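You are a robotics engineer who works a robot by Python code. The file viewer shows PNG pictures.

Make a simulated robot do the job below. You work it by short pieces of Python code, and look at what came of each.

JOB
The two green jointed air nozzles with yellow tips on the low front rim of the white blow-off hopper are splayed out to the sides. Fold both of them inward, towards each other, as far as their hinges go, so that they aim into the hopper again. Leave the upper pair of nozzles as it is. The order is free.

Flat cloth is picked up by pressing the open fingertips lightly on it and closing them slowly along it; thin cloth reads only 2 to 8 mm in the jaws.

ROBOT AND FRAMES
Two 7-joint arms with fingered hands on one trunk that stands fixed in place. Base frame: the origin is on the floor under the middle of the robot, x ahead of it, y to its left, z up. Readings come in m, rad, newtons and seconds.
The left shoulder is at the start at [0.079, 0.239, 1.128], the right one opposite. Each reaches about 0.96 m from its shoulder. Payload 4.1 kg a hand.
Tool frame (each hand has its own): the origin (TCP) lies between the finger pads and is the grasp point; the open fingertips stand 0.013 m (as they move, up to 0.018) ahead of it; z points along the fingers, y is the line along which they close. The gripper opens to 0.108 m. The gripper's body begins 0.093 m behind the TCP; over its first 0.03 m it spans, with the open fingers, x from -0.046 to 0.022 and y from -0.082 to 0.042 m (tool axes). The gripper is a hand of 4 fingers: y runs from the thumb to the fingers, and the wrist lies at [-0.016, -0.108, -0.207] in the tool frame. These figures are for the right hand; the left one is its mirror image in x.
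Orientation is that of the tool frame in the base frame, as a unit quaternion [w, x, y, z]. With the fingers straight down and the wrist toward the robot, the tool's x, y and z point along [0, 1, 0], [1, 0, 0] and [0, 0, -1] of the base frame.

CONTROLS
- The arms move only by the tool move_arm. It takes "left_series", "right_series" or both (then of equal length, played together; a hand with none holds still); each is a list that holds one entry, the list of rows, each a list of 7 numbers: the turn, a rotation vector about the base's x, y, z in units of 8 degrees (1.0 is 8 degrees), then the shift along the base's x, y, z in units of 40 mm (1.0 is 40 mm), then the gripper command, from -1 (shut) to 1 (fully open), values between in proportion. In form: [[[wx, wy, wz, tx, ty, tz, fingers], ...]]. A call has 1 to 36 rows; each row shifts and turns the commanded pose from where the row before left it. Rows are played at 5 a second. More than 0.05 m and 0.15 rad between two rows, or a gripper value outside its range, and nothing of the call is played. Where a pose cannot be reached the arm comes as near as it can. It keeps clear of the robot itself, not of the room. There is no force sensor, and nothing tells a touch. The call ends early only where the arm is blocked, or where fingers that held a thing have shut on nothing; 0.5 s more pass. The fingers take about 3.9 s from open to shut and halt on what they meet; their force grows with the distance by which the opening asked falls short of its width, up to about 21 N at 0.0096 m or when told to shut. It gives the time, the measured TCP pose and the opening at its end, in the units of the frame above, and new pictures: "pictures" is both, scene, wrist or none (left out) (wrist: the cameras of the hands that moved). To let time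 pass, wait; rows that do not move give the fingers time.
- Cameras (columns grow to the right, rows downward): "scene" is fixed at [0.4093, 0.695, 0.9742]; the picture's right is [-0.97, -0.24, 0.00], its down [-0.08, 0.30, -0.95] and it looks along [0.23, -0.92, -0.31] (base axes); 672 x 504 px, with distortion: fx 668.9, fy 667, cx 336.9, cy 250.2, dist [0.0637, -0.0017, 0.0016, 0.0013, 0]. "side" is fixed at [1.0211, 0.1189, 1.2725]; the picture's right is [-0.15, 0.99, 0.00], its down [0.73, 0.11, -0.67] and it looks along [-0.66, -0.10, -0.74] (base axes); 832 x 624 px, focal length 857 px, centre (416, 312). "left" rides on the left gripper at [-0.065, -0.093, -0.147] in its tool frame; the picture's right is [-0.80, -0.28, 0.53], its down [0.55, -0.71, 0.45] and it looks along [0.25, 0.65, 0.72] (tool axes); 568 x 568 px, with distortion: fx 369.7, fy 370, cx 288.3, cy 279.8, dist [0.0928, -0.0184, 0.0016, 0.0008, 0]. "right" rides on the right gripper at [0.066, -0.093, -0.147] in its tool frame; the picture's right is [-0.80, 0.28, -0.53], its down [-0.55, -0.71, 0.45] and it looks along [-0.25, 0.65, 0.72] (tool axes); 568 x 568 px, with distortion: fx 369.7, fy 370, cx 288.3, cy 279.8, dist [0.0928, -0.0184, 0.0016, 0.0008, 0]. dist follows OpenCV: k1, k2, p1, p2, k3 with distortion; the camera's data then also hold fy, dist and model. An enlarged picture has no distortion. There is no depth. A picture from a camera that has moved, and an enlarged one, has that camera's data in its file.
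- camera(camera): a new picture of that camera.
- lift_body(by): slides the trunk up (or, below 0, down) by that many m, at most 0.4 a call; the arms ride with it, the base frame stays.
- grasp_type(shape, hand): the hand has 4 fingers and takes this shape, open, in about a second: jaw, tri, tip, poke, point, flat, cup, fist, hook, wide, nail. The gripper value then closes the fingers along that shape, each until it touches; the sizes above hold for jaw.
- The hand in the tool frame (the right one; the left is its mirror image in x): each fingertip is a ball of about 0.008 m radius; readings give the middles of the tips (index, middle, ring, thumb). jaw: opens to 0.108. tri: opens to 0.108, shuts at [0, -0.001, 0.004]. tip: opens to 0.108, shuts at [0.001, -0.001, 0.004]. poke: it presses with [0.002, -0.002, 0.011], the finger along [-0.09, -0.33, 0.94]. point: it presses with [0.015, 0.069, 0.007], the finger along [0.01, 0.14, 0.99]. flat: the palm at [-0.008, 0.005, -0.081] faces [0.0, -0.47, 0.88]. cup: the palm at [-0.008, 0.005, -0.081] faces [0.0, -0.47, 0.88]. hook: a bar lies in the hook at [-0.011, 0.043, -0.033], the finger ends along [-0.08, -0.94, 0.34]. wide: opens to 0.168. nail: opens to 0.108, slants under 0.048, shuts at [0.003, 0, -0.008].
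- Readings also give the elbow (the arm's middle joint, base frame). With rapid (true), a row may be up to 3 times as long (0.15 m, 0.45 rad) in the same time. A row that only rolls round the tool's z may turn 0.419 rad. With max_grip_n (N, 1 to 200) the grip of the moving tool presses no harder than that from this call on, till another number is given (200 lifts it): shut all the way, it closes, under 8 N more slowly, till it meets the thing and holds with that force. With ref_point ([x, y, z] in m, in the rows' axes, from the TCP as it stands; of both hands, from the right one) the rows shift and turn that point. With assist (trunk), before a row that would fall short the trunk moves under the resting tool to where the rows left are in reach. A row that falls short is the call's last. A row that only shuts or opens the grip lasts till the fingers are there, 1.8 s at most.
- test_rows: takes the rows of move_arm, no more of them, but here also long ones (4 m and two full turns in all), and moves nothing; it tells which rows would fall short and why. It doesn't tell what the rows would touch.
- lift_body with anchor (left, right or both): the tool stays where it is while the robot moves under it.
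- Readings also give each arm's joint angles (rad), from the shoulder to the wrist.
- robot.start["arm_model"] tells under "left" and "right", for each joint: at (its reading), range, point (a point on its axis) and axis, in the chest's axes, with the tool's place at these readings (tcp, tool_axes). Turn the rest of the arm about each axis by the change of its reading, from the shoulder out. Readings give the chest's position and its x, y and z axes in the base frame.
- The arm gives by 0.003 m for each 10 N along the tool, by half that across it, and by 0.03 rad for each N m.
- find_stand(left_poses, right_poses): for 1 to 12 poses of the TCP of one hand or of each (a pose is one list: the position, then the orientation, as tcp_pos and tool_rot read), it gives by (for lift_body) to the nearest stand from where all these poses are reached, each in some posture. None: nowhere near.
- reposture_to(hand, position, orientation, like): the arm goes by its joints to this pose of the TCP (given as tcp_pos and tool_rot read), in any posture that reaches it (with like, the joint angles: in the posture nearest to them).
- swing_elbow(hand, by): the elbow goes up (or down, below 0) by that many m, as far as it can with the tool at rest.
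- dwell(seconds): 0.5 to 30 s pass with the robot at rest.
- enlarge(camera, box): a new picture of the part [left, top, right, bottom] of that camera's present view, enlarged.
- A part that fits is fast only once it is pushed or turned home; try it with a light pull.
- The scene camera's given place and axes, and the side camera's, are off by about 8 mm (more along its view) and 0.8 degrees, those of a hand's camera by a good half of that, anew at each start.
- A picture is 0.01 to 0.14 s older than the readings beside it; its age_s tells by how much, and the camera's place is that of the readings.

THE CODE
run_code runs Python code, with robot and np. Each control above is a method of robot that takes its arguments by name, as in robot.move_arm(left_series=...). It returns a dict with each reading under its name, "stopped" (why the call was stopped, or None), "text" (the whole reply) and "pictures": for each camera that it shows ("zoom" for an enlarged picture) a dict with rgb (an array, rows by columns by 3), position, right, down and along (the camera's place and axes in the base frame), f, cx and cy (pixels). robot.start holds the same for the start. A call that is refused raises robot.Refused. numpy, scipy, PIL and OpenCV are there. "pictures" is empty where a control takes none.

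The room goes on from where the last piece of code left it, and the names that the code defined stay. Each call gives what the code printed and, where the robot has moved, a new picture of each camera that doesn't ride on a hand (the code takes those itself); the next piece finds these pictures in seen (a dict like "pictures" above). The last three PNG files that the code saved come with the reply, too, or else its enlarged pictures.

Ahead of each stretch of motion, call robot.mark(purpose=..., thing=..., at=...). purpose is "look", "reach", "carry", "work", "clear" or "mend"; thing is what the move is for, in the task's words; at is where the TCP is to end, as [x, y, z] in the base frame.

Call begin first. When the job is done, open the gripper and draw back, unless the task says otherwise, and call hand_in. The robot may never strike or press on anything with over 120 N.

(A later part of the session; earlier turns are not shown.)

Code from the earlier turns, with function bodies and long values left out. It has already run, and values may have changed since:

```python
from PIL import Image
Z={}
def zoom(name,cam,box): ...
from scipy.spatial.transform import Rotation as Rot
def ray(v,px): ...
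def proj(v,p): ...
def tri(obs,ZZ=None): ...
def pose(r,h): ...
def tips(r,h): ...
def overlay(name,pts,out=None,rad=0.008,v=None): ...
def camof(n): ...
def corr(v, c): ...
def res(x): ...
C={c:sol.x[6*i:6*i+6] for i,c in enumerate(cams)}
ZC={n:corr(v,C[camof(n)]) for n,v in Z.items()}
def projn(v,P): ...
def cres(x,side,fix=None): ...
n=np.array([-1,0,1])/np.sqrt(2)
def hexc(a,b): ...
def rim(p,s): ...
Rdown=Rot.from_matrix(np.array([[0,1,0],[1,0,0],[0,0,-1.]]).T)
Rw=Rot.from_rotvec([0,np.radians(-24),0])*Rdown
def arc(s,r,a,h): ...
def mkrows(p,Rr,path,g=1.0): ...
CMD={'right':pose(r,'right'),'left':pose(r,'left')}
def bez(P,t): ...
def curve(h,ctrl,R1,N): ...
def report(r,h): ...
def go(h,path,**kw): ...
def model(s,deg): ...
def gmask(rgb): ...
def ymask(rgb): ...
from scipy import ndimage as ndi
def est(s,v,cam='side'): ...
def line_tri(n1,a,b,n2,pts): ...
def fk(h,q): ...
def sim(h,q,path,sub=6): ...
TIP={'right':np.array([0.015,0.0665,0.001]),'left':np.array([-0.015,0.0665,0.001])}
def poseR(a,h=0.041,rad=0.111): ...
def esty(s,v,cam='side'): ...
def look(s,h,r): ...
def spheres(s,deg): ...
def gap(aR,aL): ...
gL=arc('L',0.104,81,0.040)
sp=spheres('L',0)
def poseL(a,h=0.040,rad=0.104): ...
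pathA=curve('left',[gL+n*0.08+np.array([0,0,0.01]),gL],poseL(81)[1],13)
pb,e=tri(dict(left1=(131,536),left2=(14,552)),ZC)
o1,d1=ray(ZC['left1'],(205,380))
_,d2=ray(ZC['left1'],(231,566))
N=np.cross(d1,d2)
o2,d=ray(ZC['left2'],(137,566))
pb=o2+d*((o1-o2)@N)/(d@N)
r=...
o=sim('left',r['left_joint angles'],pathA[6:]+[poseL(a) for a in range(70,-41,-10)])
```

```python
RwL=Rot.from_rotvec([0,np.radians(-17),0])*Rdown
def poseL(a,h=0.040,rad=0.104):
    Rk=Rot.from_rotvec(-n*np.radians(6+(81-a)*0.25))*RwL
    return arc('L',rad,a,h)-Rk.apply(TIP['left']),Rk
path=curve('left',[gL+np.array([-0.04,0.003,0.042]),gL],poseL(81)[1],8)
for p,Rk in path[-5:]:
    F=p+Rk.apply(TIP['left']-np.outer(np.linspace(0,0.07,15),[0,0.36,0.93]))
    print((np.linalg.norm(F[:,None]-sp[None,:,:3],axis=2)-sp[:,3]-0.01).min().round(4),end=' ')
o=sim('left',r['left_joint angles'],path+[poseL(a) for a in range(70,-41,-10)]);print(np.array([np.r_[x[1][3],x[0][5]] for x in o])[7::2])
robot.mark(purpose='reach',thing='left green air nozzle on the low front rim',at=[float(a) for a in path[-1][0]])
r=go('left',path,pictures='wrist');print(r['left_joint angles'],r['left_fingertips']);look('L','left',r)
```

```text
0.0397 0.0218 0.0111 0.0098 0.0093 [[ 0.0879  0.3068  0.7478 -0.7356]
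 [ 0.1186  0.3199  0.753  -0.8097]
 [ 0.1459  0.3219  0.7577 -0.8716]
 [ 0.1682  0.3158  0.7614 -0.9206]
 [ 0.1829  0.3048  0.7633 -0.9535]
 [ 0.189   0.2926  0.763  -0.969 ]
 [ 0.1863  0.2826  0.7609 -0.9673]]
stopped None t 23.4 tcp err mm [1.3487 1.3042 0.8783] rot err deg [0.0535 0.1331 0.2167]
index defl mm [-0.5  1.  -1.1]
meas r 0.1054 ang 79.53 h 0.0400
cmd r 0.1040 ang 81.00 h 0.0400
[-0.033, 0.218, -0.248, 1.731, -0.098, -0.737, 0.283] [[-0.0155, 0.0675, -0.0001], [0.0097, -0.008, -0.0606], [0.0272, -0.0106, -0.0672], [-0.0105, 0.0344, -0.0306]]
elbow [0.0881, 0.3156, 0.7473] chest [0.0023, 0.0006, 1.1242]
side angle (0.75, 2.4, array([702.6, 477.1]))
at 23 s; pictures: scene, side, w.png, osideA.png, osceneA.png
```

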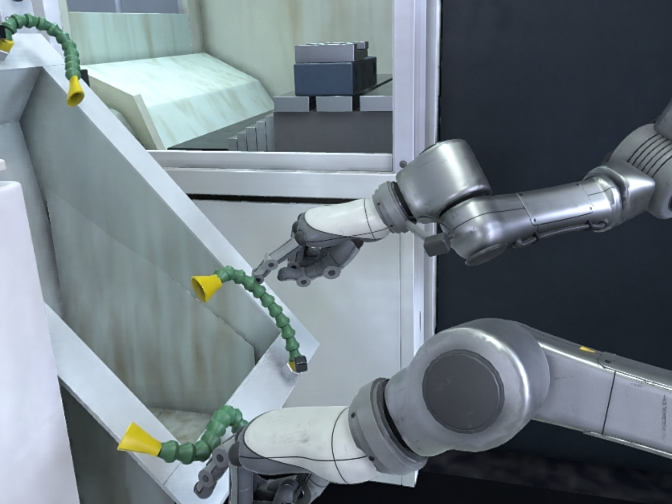

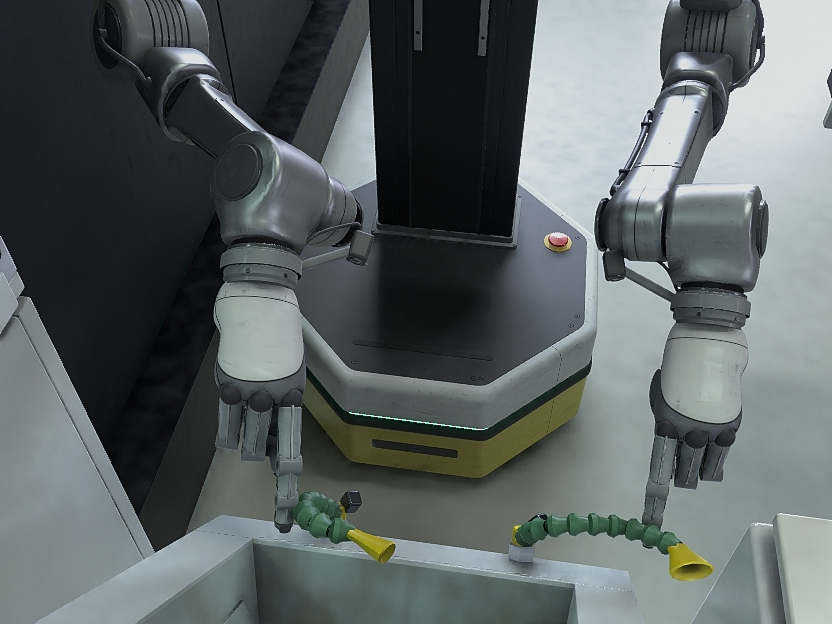

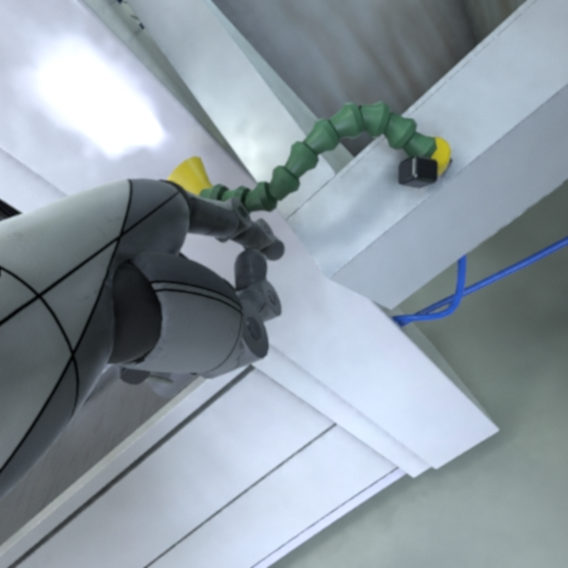

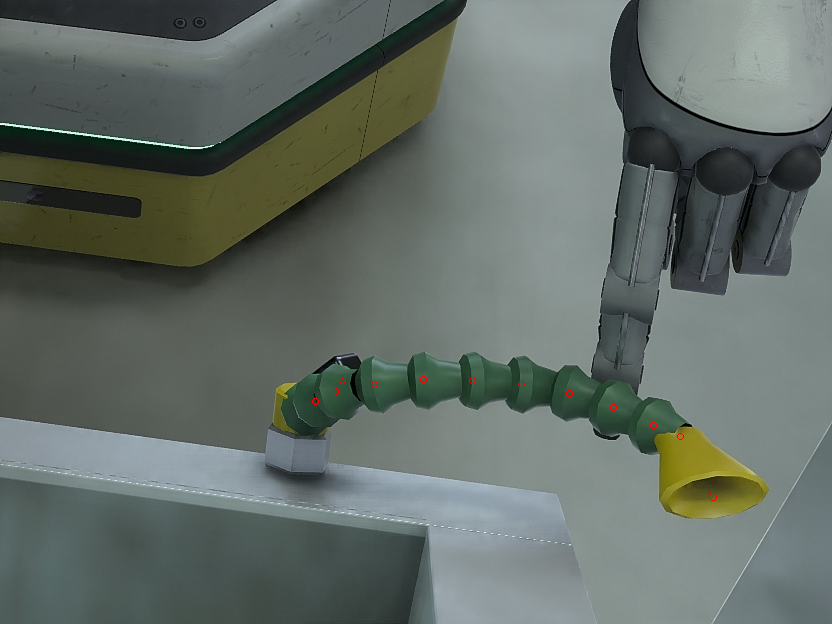

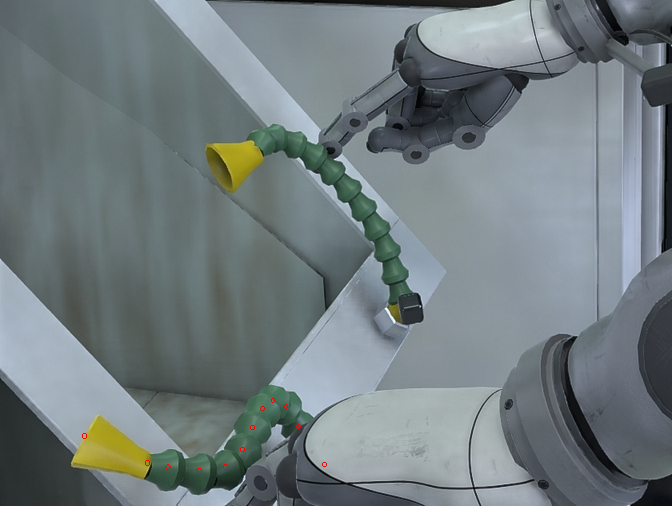

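```python
path=[poseL(a) for a in list(np.linspace(78,6,17))+[3,0]]
t=robot.test_rows(left_series=[mkrows(*CMD['left'],path+[poseL(-32)])])['text'];print(t)
if t.startswith('every'):
    robot.mark(purpose='work',thing='left green air nozzle on the low front rim',at=[float(a) for a in path[-1][0]])
    r=go('left',path,pictures='wrist');aL=0.;look('L','left',r)
    v=robot.enlarge(camera='side',box=[130,370,470,624])['pictures']['zoom'];print('R',esty('R',v))
```

```text
every row is in reach
left fingertips at the last pose, as now bent (base frame): [[0.702, 0.099, 0.662], [0.626, 0.141, 0.712], [0.628, 0.155, 0.724], [0.665, 0.11, 0.684]]
stopped None t 27.6 tcp err mm [ 0.5093  1.6151 -0.5611] rot err deg [-0.2584  0.1431  0.2403]
index defl mm [-0.5  1.  -1.1]
meas r 0.1052 ang 0.45 h 0.0396
cmd r 0.1040 ang 0.00 h 0.0400
elbow [0.1845, 0.3145, 0.7633] chest [0.0027, 0.0004, 1.1242]
side angle (72.8, 6.4, array([149.7, 450.3]))
R (85.15, 11.0, array([595.3, 430.8]))
at 28 s; pictures: scene, side, w.png, osideA.png, osceneA.png
```

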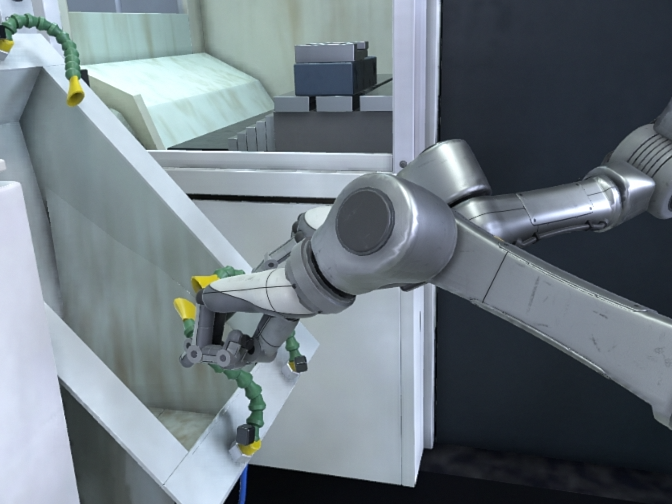

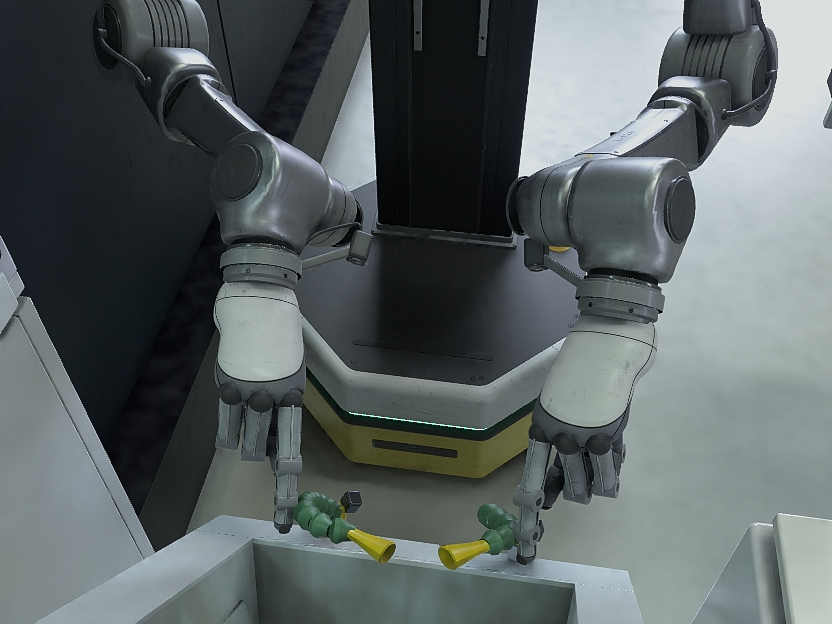

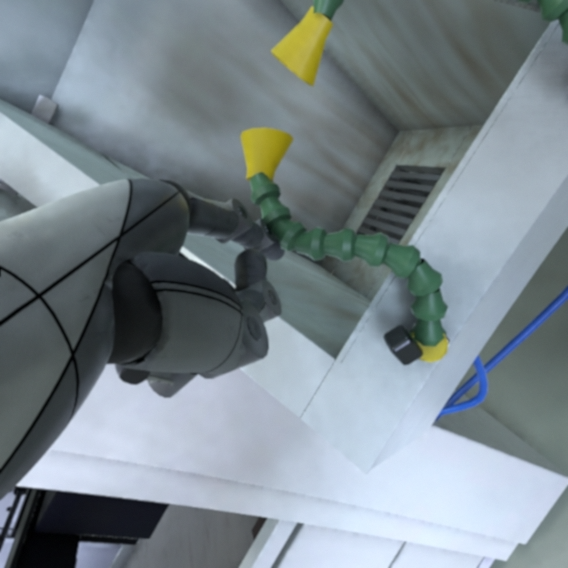

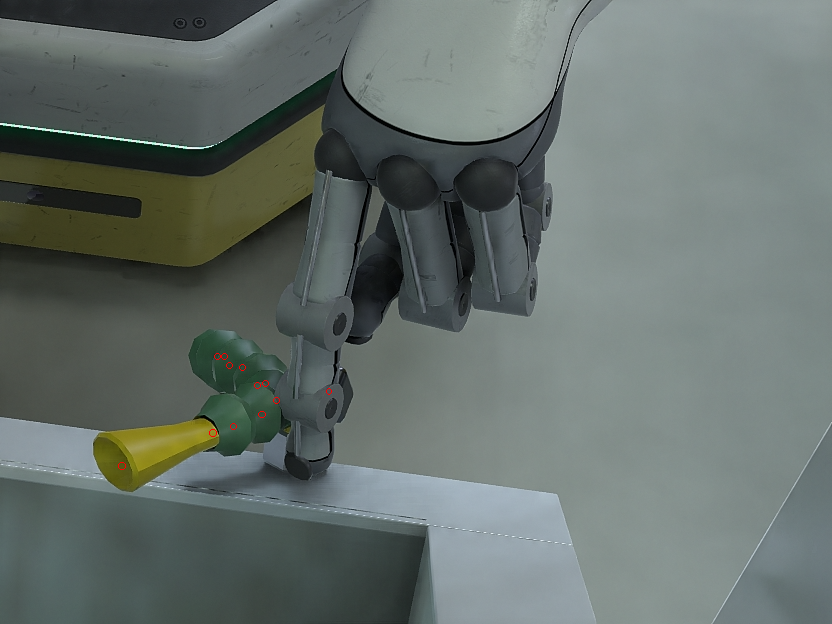

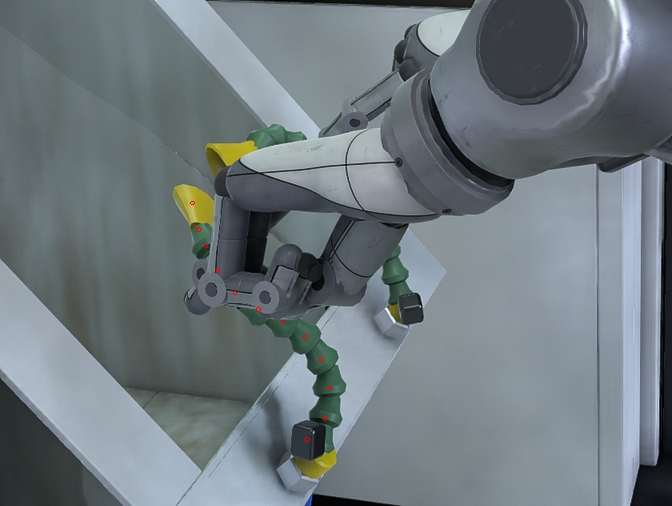

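```python
def esth(s,h,a0):
    v=corr(robot.camera(camera=h)['pictures'][h],C[h]);Image.fromarray(v['rgb']).save('h_'+h+'.png')
    lab,k=ndi.label(ymask(v['rgb']))
    f=lambda a:proj(v,(lambda m:0.62*m[-2]+0.38*m[-3])(model(s,a)))
    cs=[(np.array(ndi.center_of_mass(lab==i))[::-1]) for i in range(1,k+1) if (lab==i).sum()>100]
    c=min(cs,key=lambda c:np.linalg.norm(c-f(a0)))
    A=np.arange(a0-15,a0+15,0.1);e=[np.linalg.norm(f(a)-c) for a in A];i=np.argmin(e)
    return round(float(A[i]),2),round(float(e[i]),1)
def sideshot():
    v=robot.enlarge(camera='side',box=[260,400,560,624])['pictures']['zoom'];Image.fromarray(v['rgb']).save('s.png');return v
print('before',esth('L','left',72))
path=[poseL(a) for a in np.linspace(-2.5,-13,6)]
robot.mark(purpose='work',thing='left green air nozzle on the low front rim',at=[float(a) for a in path[-1][0]])
r=go('left',path);aL=-13.
print('L',esth('L','left',85),'R',esth('R','right',85),r['left_elbow']);_=sideshot()
```

```text
before (73.9, 2.1)
stopped None t 29.2 tcp err mm [ 0.5702 -1.3124  1.2998] rot err deg [-0.19    0.1765  0.291 ]
index defl mm [ 0.2 -0.4 -1.2]
meas r 0.1059 ang -13.28 h 0.0416
cmd r 0.1040 ang -13.00 h 0.0400
L (86.9, 0.1) R (86.1, 2.8) [0.1907, 0.3049, 0.7651]
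at 29 s; pictures: scene, side, h_left.png, h_right.png, s.png
```

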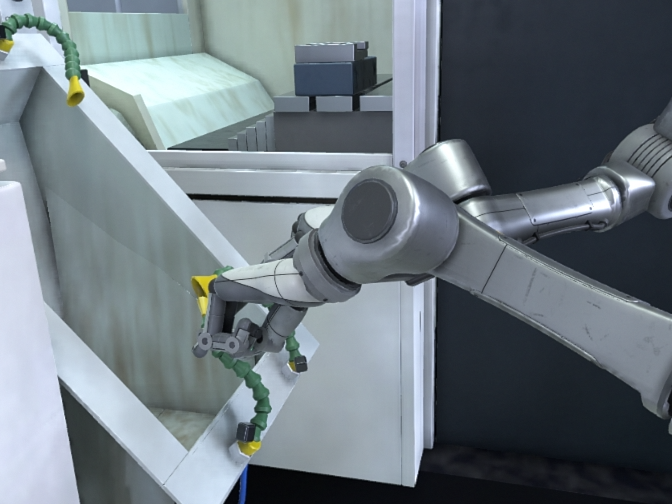

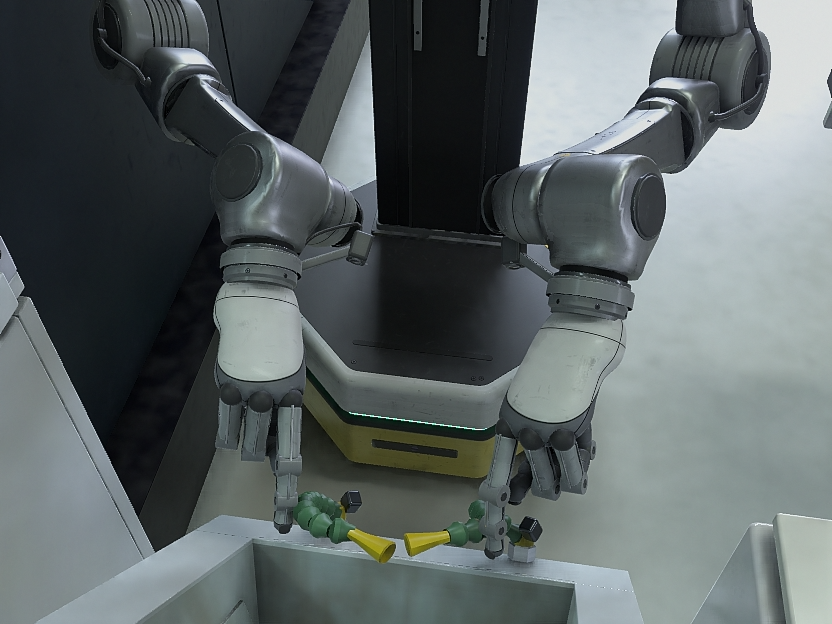

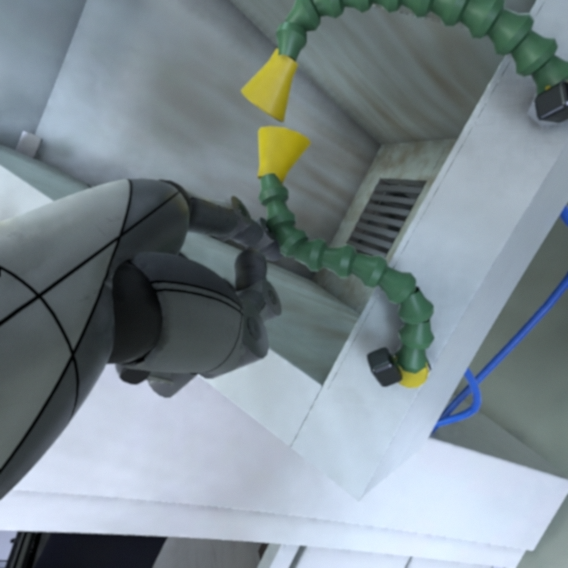

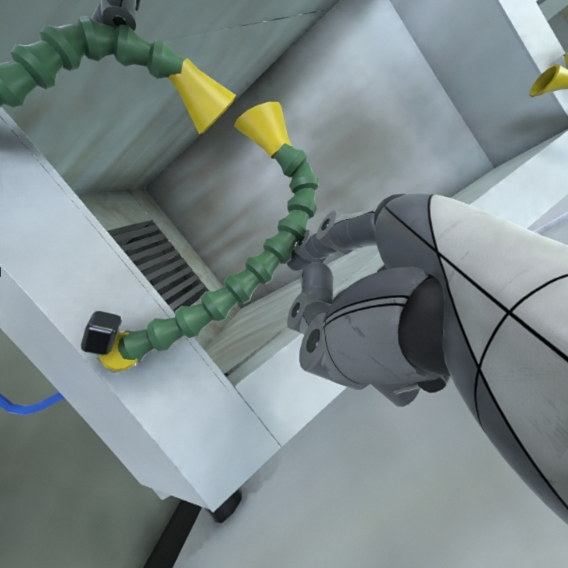

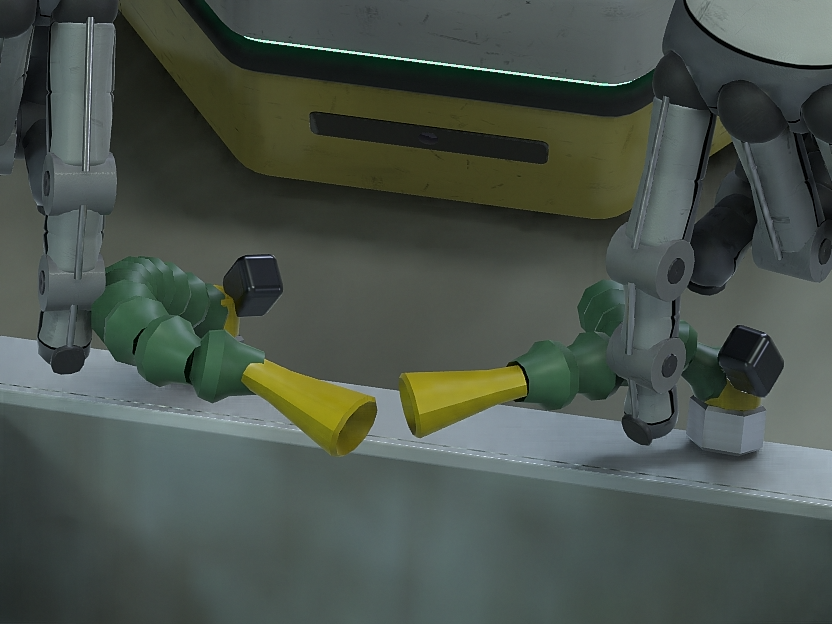

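```python
path=[poseL(a) for a in aL-np.array([2,4,6,8.])]
robot.mark(purpose='work',thing='left green air nozzle on the low front rim',at=[float(a) for a in path[-1][0]])
r=go('left',path);aL-=8
print('L',esth('L','left',93),'R',esth('R','right',85),r['left_elbow']);_=sideshot()
```

```text
stopped None t 30.4 tcp err mm [ 0.0212 -0.4231 -0.3492] rot err deg [-0.151  -0.2745  0.4045]
index defl mm [ 0.1  2.6 -1.9]
meas r 0.1074 ang -21.22 h 0.0403
cmd r 0.1040 ang -21.00 h 0.0400
L (92.9, 28.8) R (92.4, 17.3) [0.1866, 0.2994, 0.7635]
at 30 s; pictures: scene, side, h_left.png, h_right.png, s.png
```

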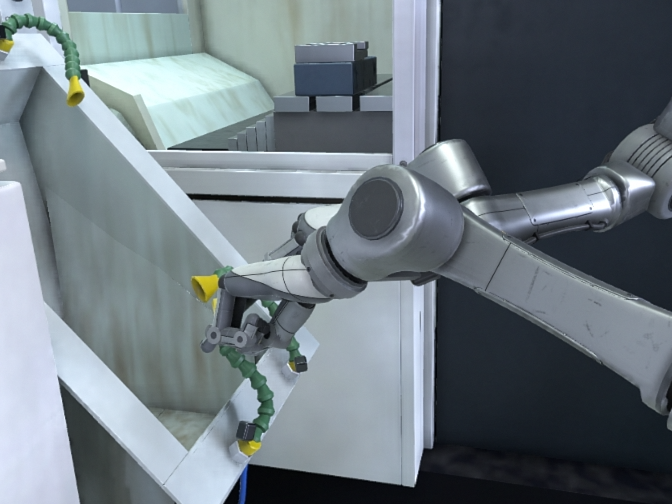

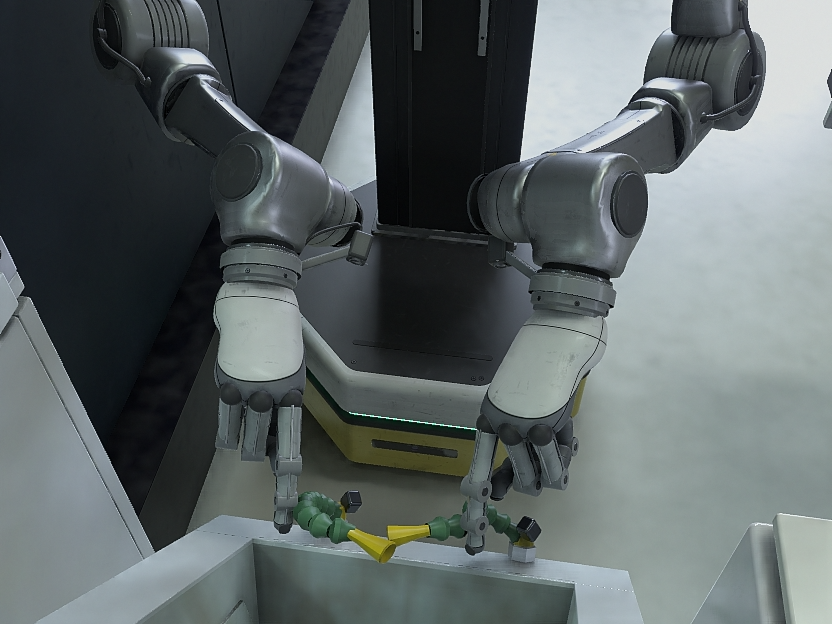

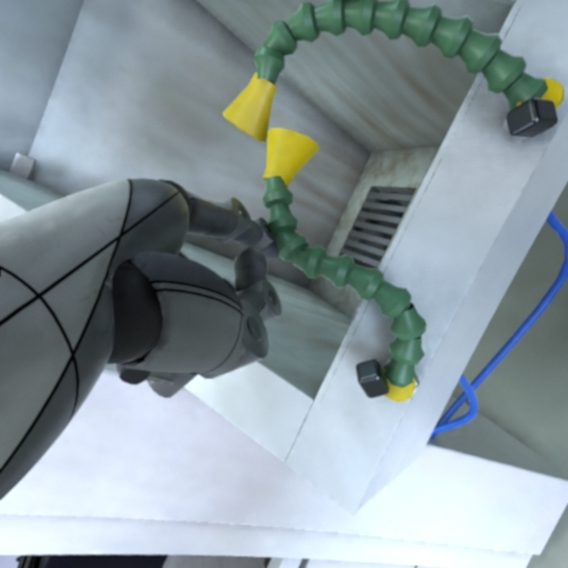

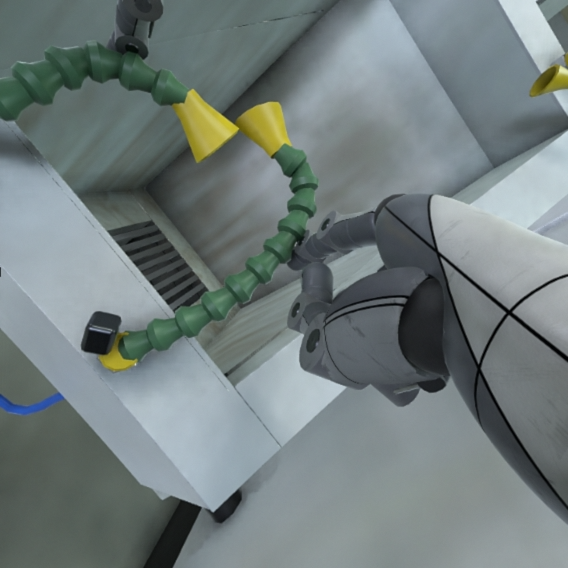

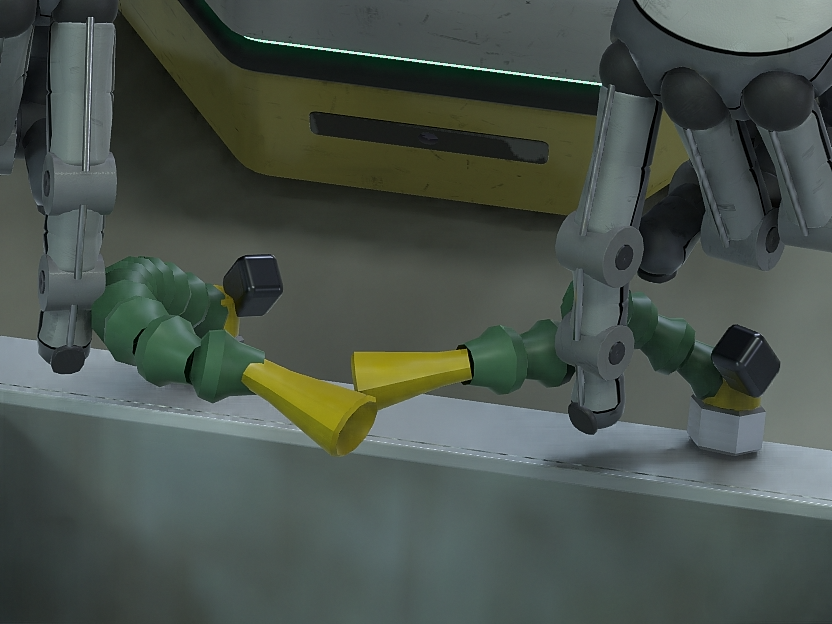

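```python
def esth(s,h,a0):
    v=corr(robot.camera(camera=h)['pictures'][h],C[h]);Image.fromarray(v['rgb']).save('h_'+h+'.png')
    lab,k=ndi.label(ndi.binary_erosion(ymask(v['rgb']),iterations=4))
    f=lambda a:proj(v,(lambda m:0.62*m[-2]+0.38*m[-3])(model(s,a)))
    cs=[(np.array(ndi.center_of_mass(lab==i))[::-1]) for i in range(1,k+1) if (lab==i).sum()>60]
    c=min(cs,key=lambda c:np.linalg.norm(c-f(a0)))
    A=np.arange(a0-15,a0+15,0.1);e=[np.linalg.norm(f(a)-c) for a in A];i=np.argmin(e)
    return round(float(A[i]),2),round(float(e[i]),1)
print('before L',esth('L','left',93),esth('L','right',93),'R',esth('R','right',85))
path=[poseL(a) for a in aL-np.array([1.6,3.2,4.8,6.4,8.])]
robot.mark(purpose='work',thing='left green air nozzle on the low front rim',at=[float(a) for a in path[-1][0]])
r=go('left',path);aL-=8
print('L',esth('L','left',100),esth('L','right',100),'R',esth('R','right',85),r['left_elbow']);_=sideshot()
```

```text
before L (92.9, 28.9) (94.0, 26.2) R (92.5, 17.8)
stopped None t 31.9 tcp err mm [-0.2275 -1.0065  1.4021] rot err deg [-0.3553 -0.0448  0.3355]
index defl mm [ 2.   0.6 -1.3]
meas r 0.1067 ang -27.96 h 0.0421
cmd r 0.1040 ang -29.00 h 0.0400
L (100.2, 3.4) (100.2, 1.0) R (86.2, 2.6) [0.1864, 0.2937, 0.7647]
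at 32 s; pictures: scene, side, h_left.png, h_right.png, s.png
```

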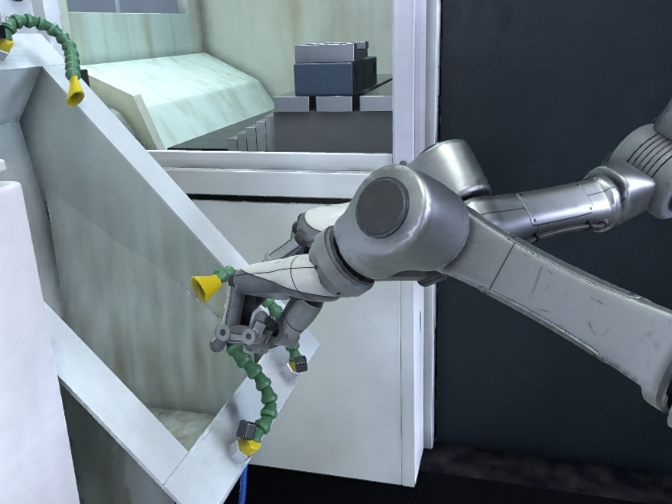

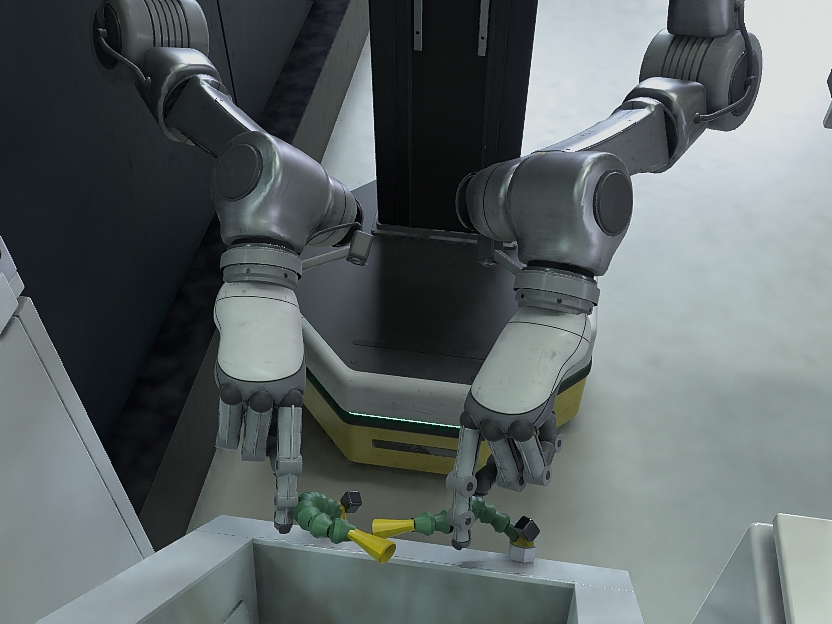

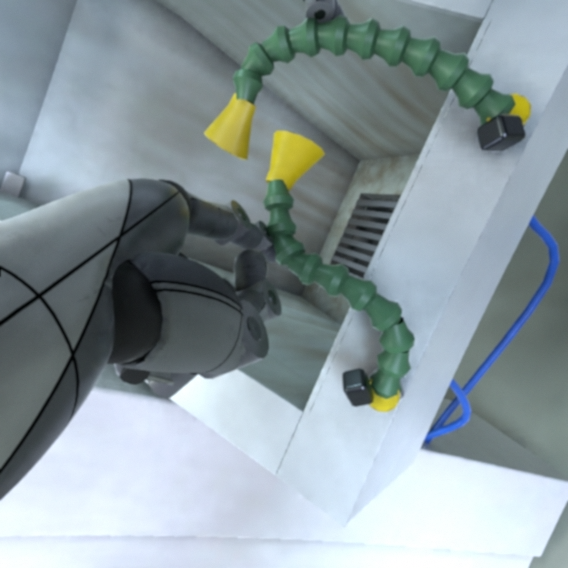

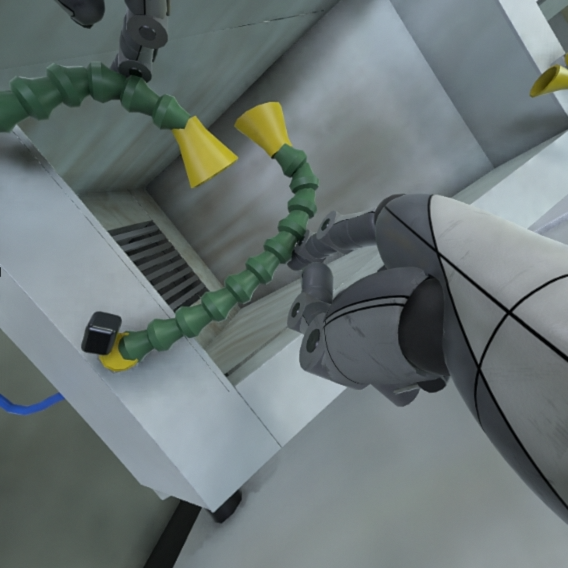

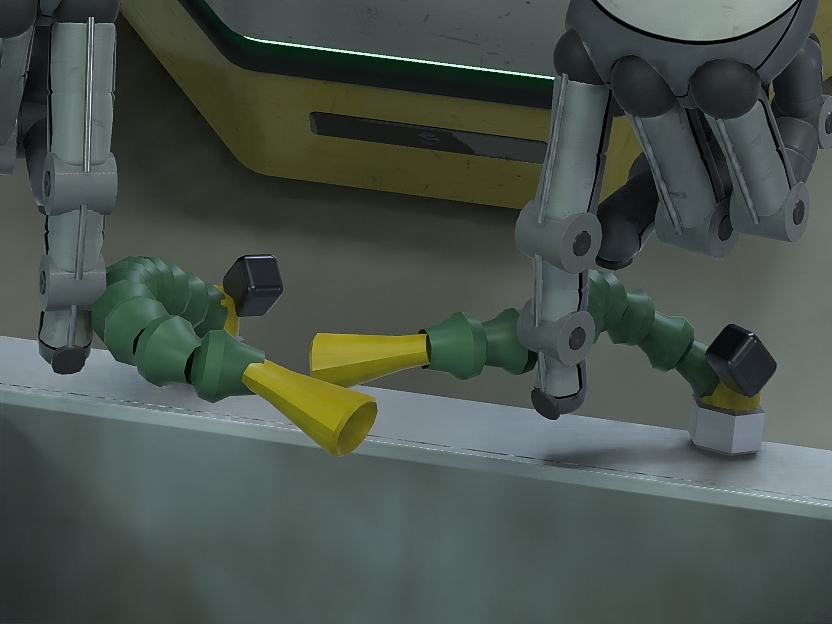

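```python
path=[poseL(a) for a in aL-np.array([1,2,3.])]
robot.mark(purpose='work',thing='left green air nozzle on the low front rim',at=[float(a) for a in path[-1][0]])
r=go('left',path);aL-=3
print('L',esth('L','left',100),esth('L','right',100),'R',esth('R','right',85),r['left_elbow']);_=sideshot()
```

```text
stopped None t 33.0 tcp err mm [0.6107 3.9613 2.5403] rot err deg [-0.3891 -0.3097  1.1423]
index defl mm [ 2.   0.6 -1.3]
meas r 0.1056 ang -27.68 h 0.0421
cmd r 0.1040 ang -32.00 h 0.0400
L (100.6, 2.4) (100.2, 1.0) R (86.2, 2.4) [0.1926, 0.3022, 0.7641]
at 33 s; pictures: scene, side, h_left.png, h_right.png, s.png
```

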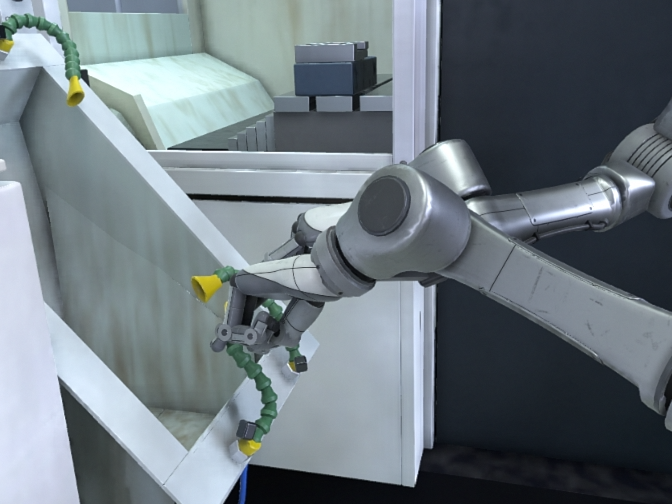

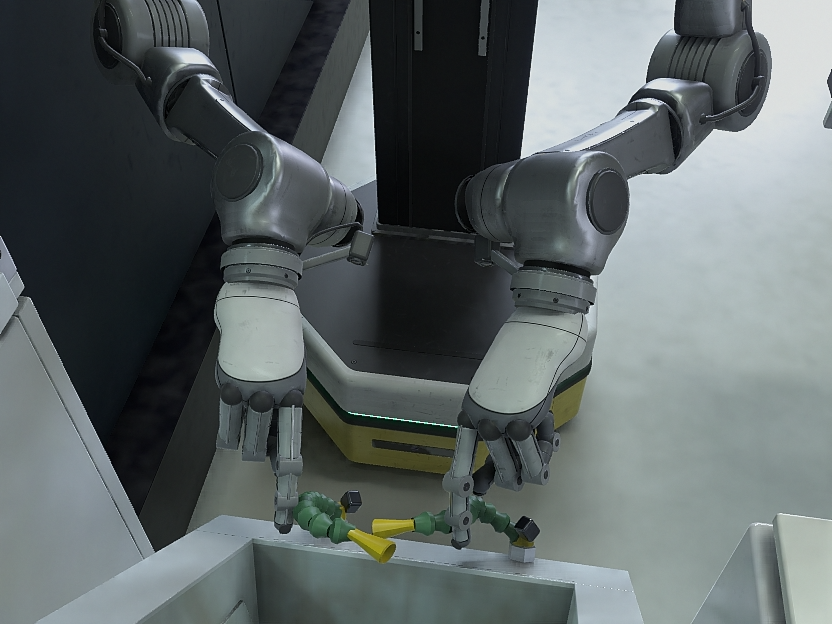

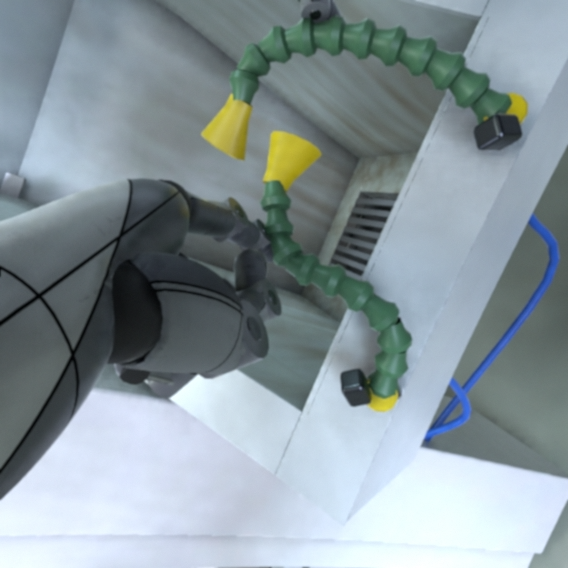

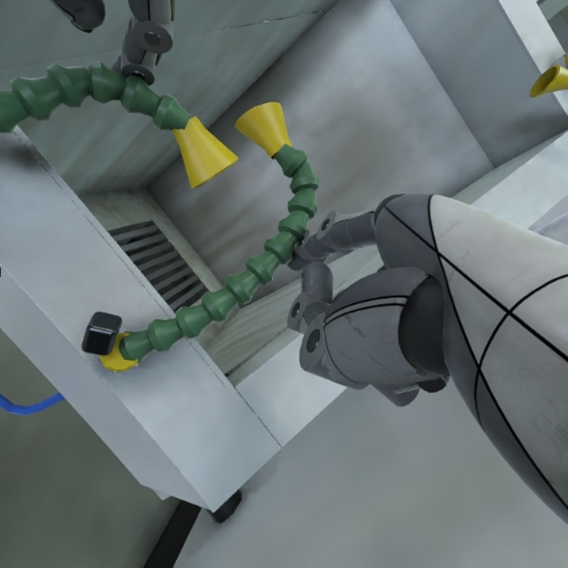

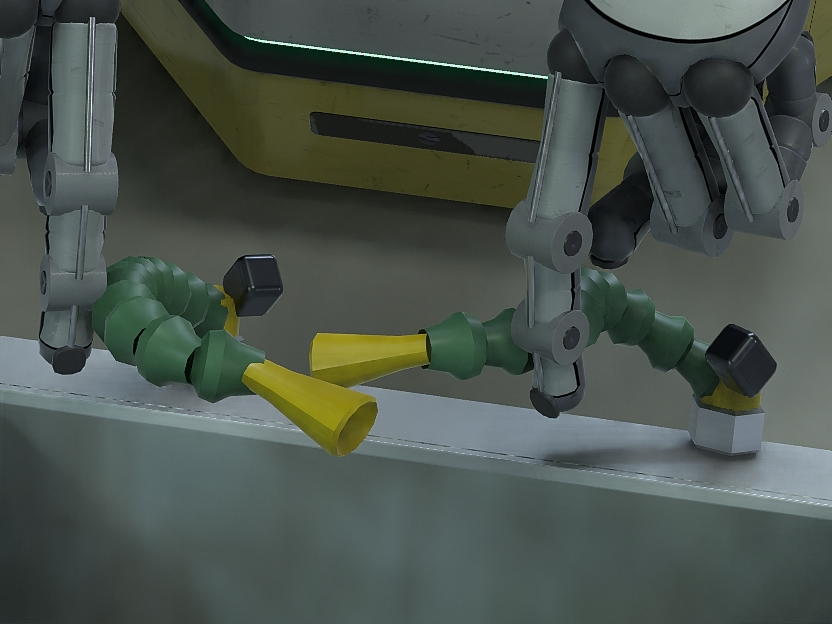

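```python
path=curve('left',[arc('L',0.112,-12,0.040),arc('L',0.115,-8,0.09),np.array([0.61,0.20,0.79])],poseL(40)[1],11)
sp=spheres('L',100.2)
for p,Rk in path[:6]:
    F=p+Rk.apply(TIP['left']-np.outer(np.linspace(0,0.07,15),[0,0.36,0.93]))
    print((np.linalg.norm(F[:,None]-sp[None,:,:3],axis=2)-sp[:,3]-0.008).min().round(4),end=' ')
o=sim('left',r['left_joint angles'],path);E=np.array([x[1][3] for x in o]);print(E[::2])
t=robot.test_rows(left_series=[mkrows(*CMD['left'],path)])['text'];print(t)
if t.startswith('every') and E[:,1].max()<0.35:
    robot.mark(purpose='clear',thing='left green air nozzle on the low front rim',at=[float(a) for a in path[-1][0]])
    r=go('left',path)
    print('L',esth('L','right',100),'R',esth('R','right',85),r['left_elbow'],r['right_elbow']);_=sideshot()
    o=sim('right',r['right_joint angles'],[poseR(a) for a in (-5,0,5,10)]);print([x[1][3].round(3) for x in o])
```

```text
-0.0038 0.0075 0.0206 0.0379 0.0594 0.0834 [[0.1954 0.3042 0.767 ]
 [0.1911 0.3155 0.7679]
 [0.1707 0.326  0.7643]
 [0.1473 0.3332 0.7608]
 [0.1304 0.3381 0.759 ]
 [0.1258 0.3454 0.7604]]
every row is in reach
left fingertips at the last pose, as now bent (base frame): [[0.611, 0.201, 0.792], [0.527, 0.234, 0.833], [0.525, 0.25, 0.842], [0.572, 0.207, 0.812]]
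stopped None t 35.6 tcp err mm [-0.7268 -0.3998  0.473 ] rot err deg [ 0.0701  0.3314 -0.1533]
index defl mm [-0.5  1.3 -1.3]
meas r 0.1246 ang 20.43 h 0.1975
cmd r 0.1241 ang 21.28 h 0.1964
L (100.0, 0.8) R (86.3, 2.5) [0.125, 0.3458, 0.7603] [0.223, -0.2972, 0.7739]
[array([ 0.226, -0.29 ,  0.776]), array([ 0.228, -0.283,  0.776]), array([ 0.23 , -0.275,  0.775]), array([ 0.231, -0.268,  0.775])]
at 36 s; pictures: scene, side, h_right.png, s.png
```

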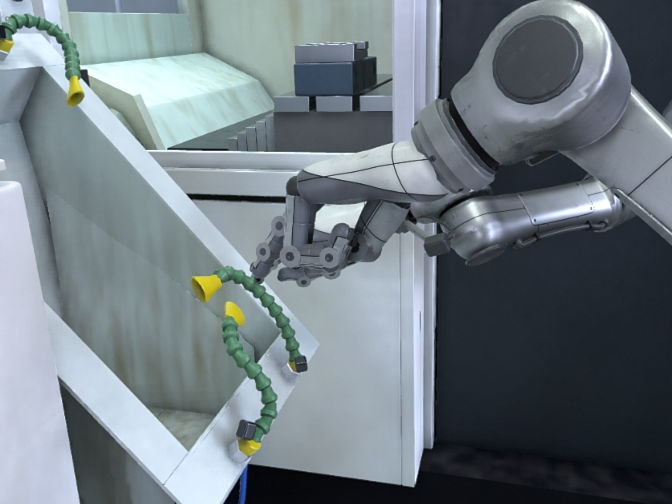

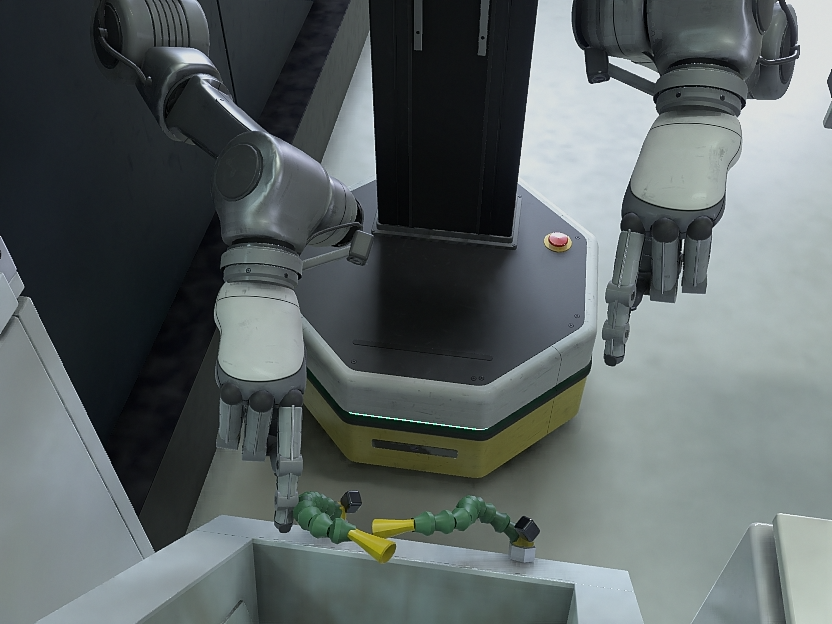

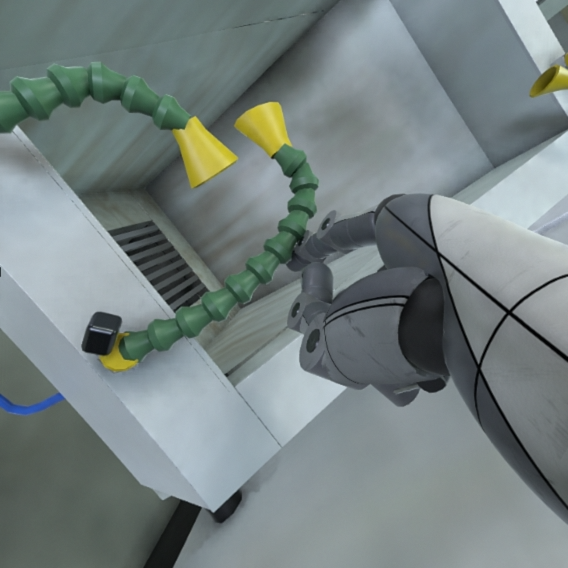

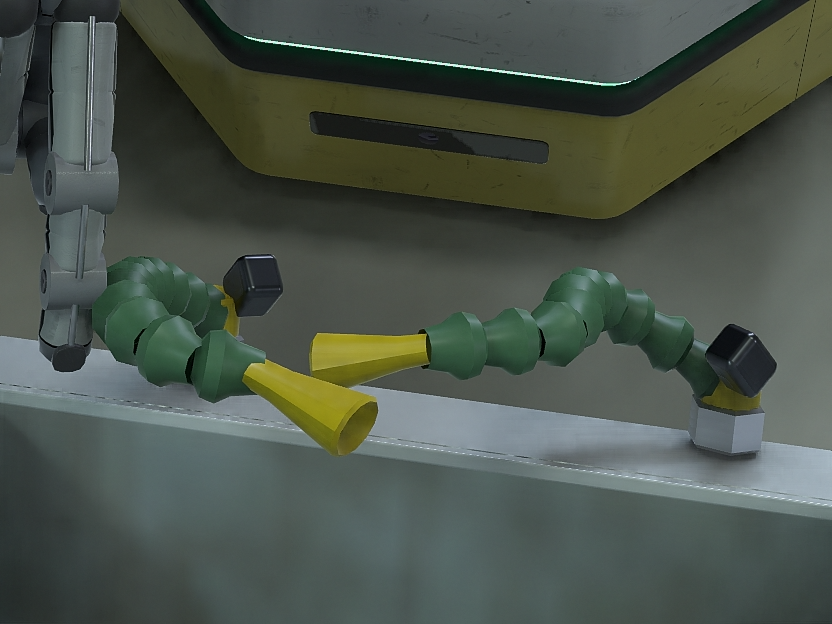

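```python
path=[poseR(a,h=0.040) for a in (-8,-5,-2,1,3.5,5.5,7,8)]
robot.mark(purpose='work',thing='right green air nozzle on the low front rim',at=[float(a) for a in path[-1][0]])
r=go('right',path,pictures='wrist');aR=8.
Image.fromarray(r['pictures']['right']['rgb']).save('w.png');print(r['right_elbow'])
sA=sideshot()
vl=robot.camera(camera='left')['pictures']['left'];c=proj(corr(vl,C['left']),model('L',100)[-3]);print(c)
def lshot():
    v=robot.enlarge(camera='left',box=[int(min(c[0]-110,348)),int(max(c[1]-110,0)),int(min(c[0]+110,568)),int(max(c[1]+110,220))])['pictures']['zoom'];Image.fromarray(v['rgb']).save('lz.png');return v
lA=lshot()
```

```text
stopped None t 37.7 tcp err mm [-1.511  -1.5239 -0.2662] rot err deg [ 0.3456 -0.0888 -0.4117]
index defl mm [-3.2  1.1  0.5]
meas r 0.1114 ang 5.48 h 0.0401
cmd r 0.1110 ang 8.00 h 0.0400
[0.2413, -0.2822, 0.779]
[433.3057 166.0272]
at 38 s; pictures: scene, side, w.png, s.png, lz.png
```

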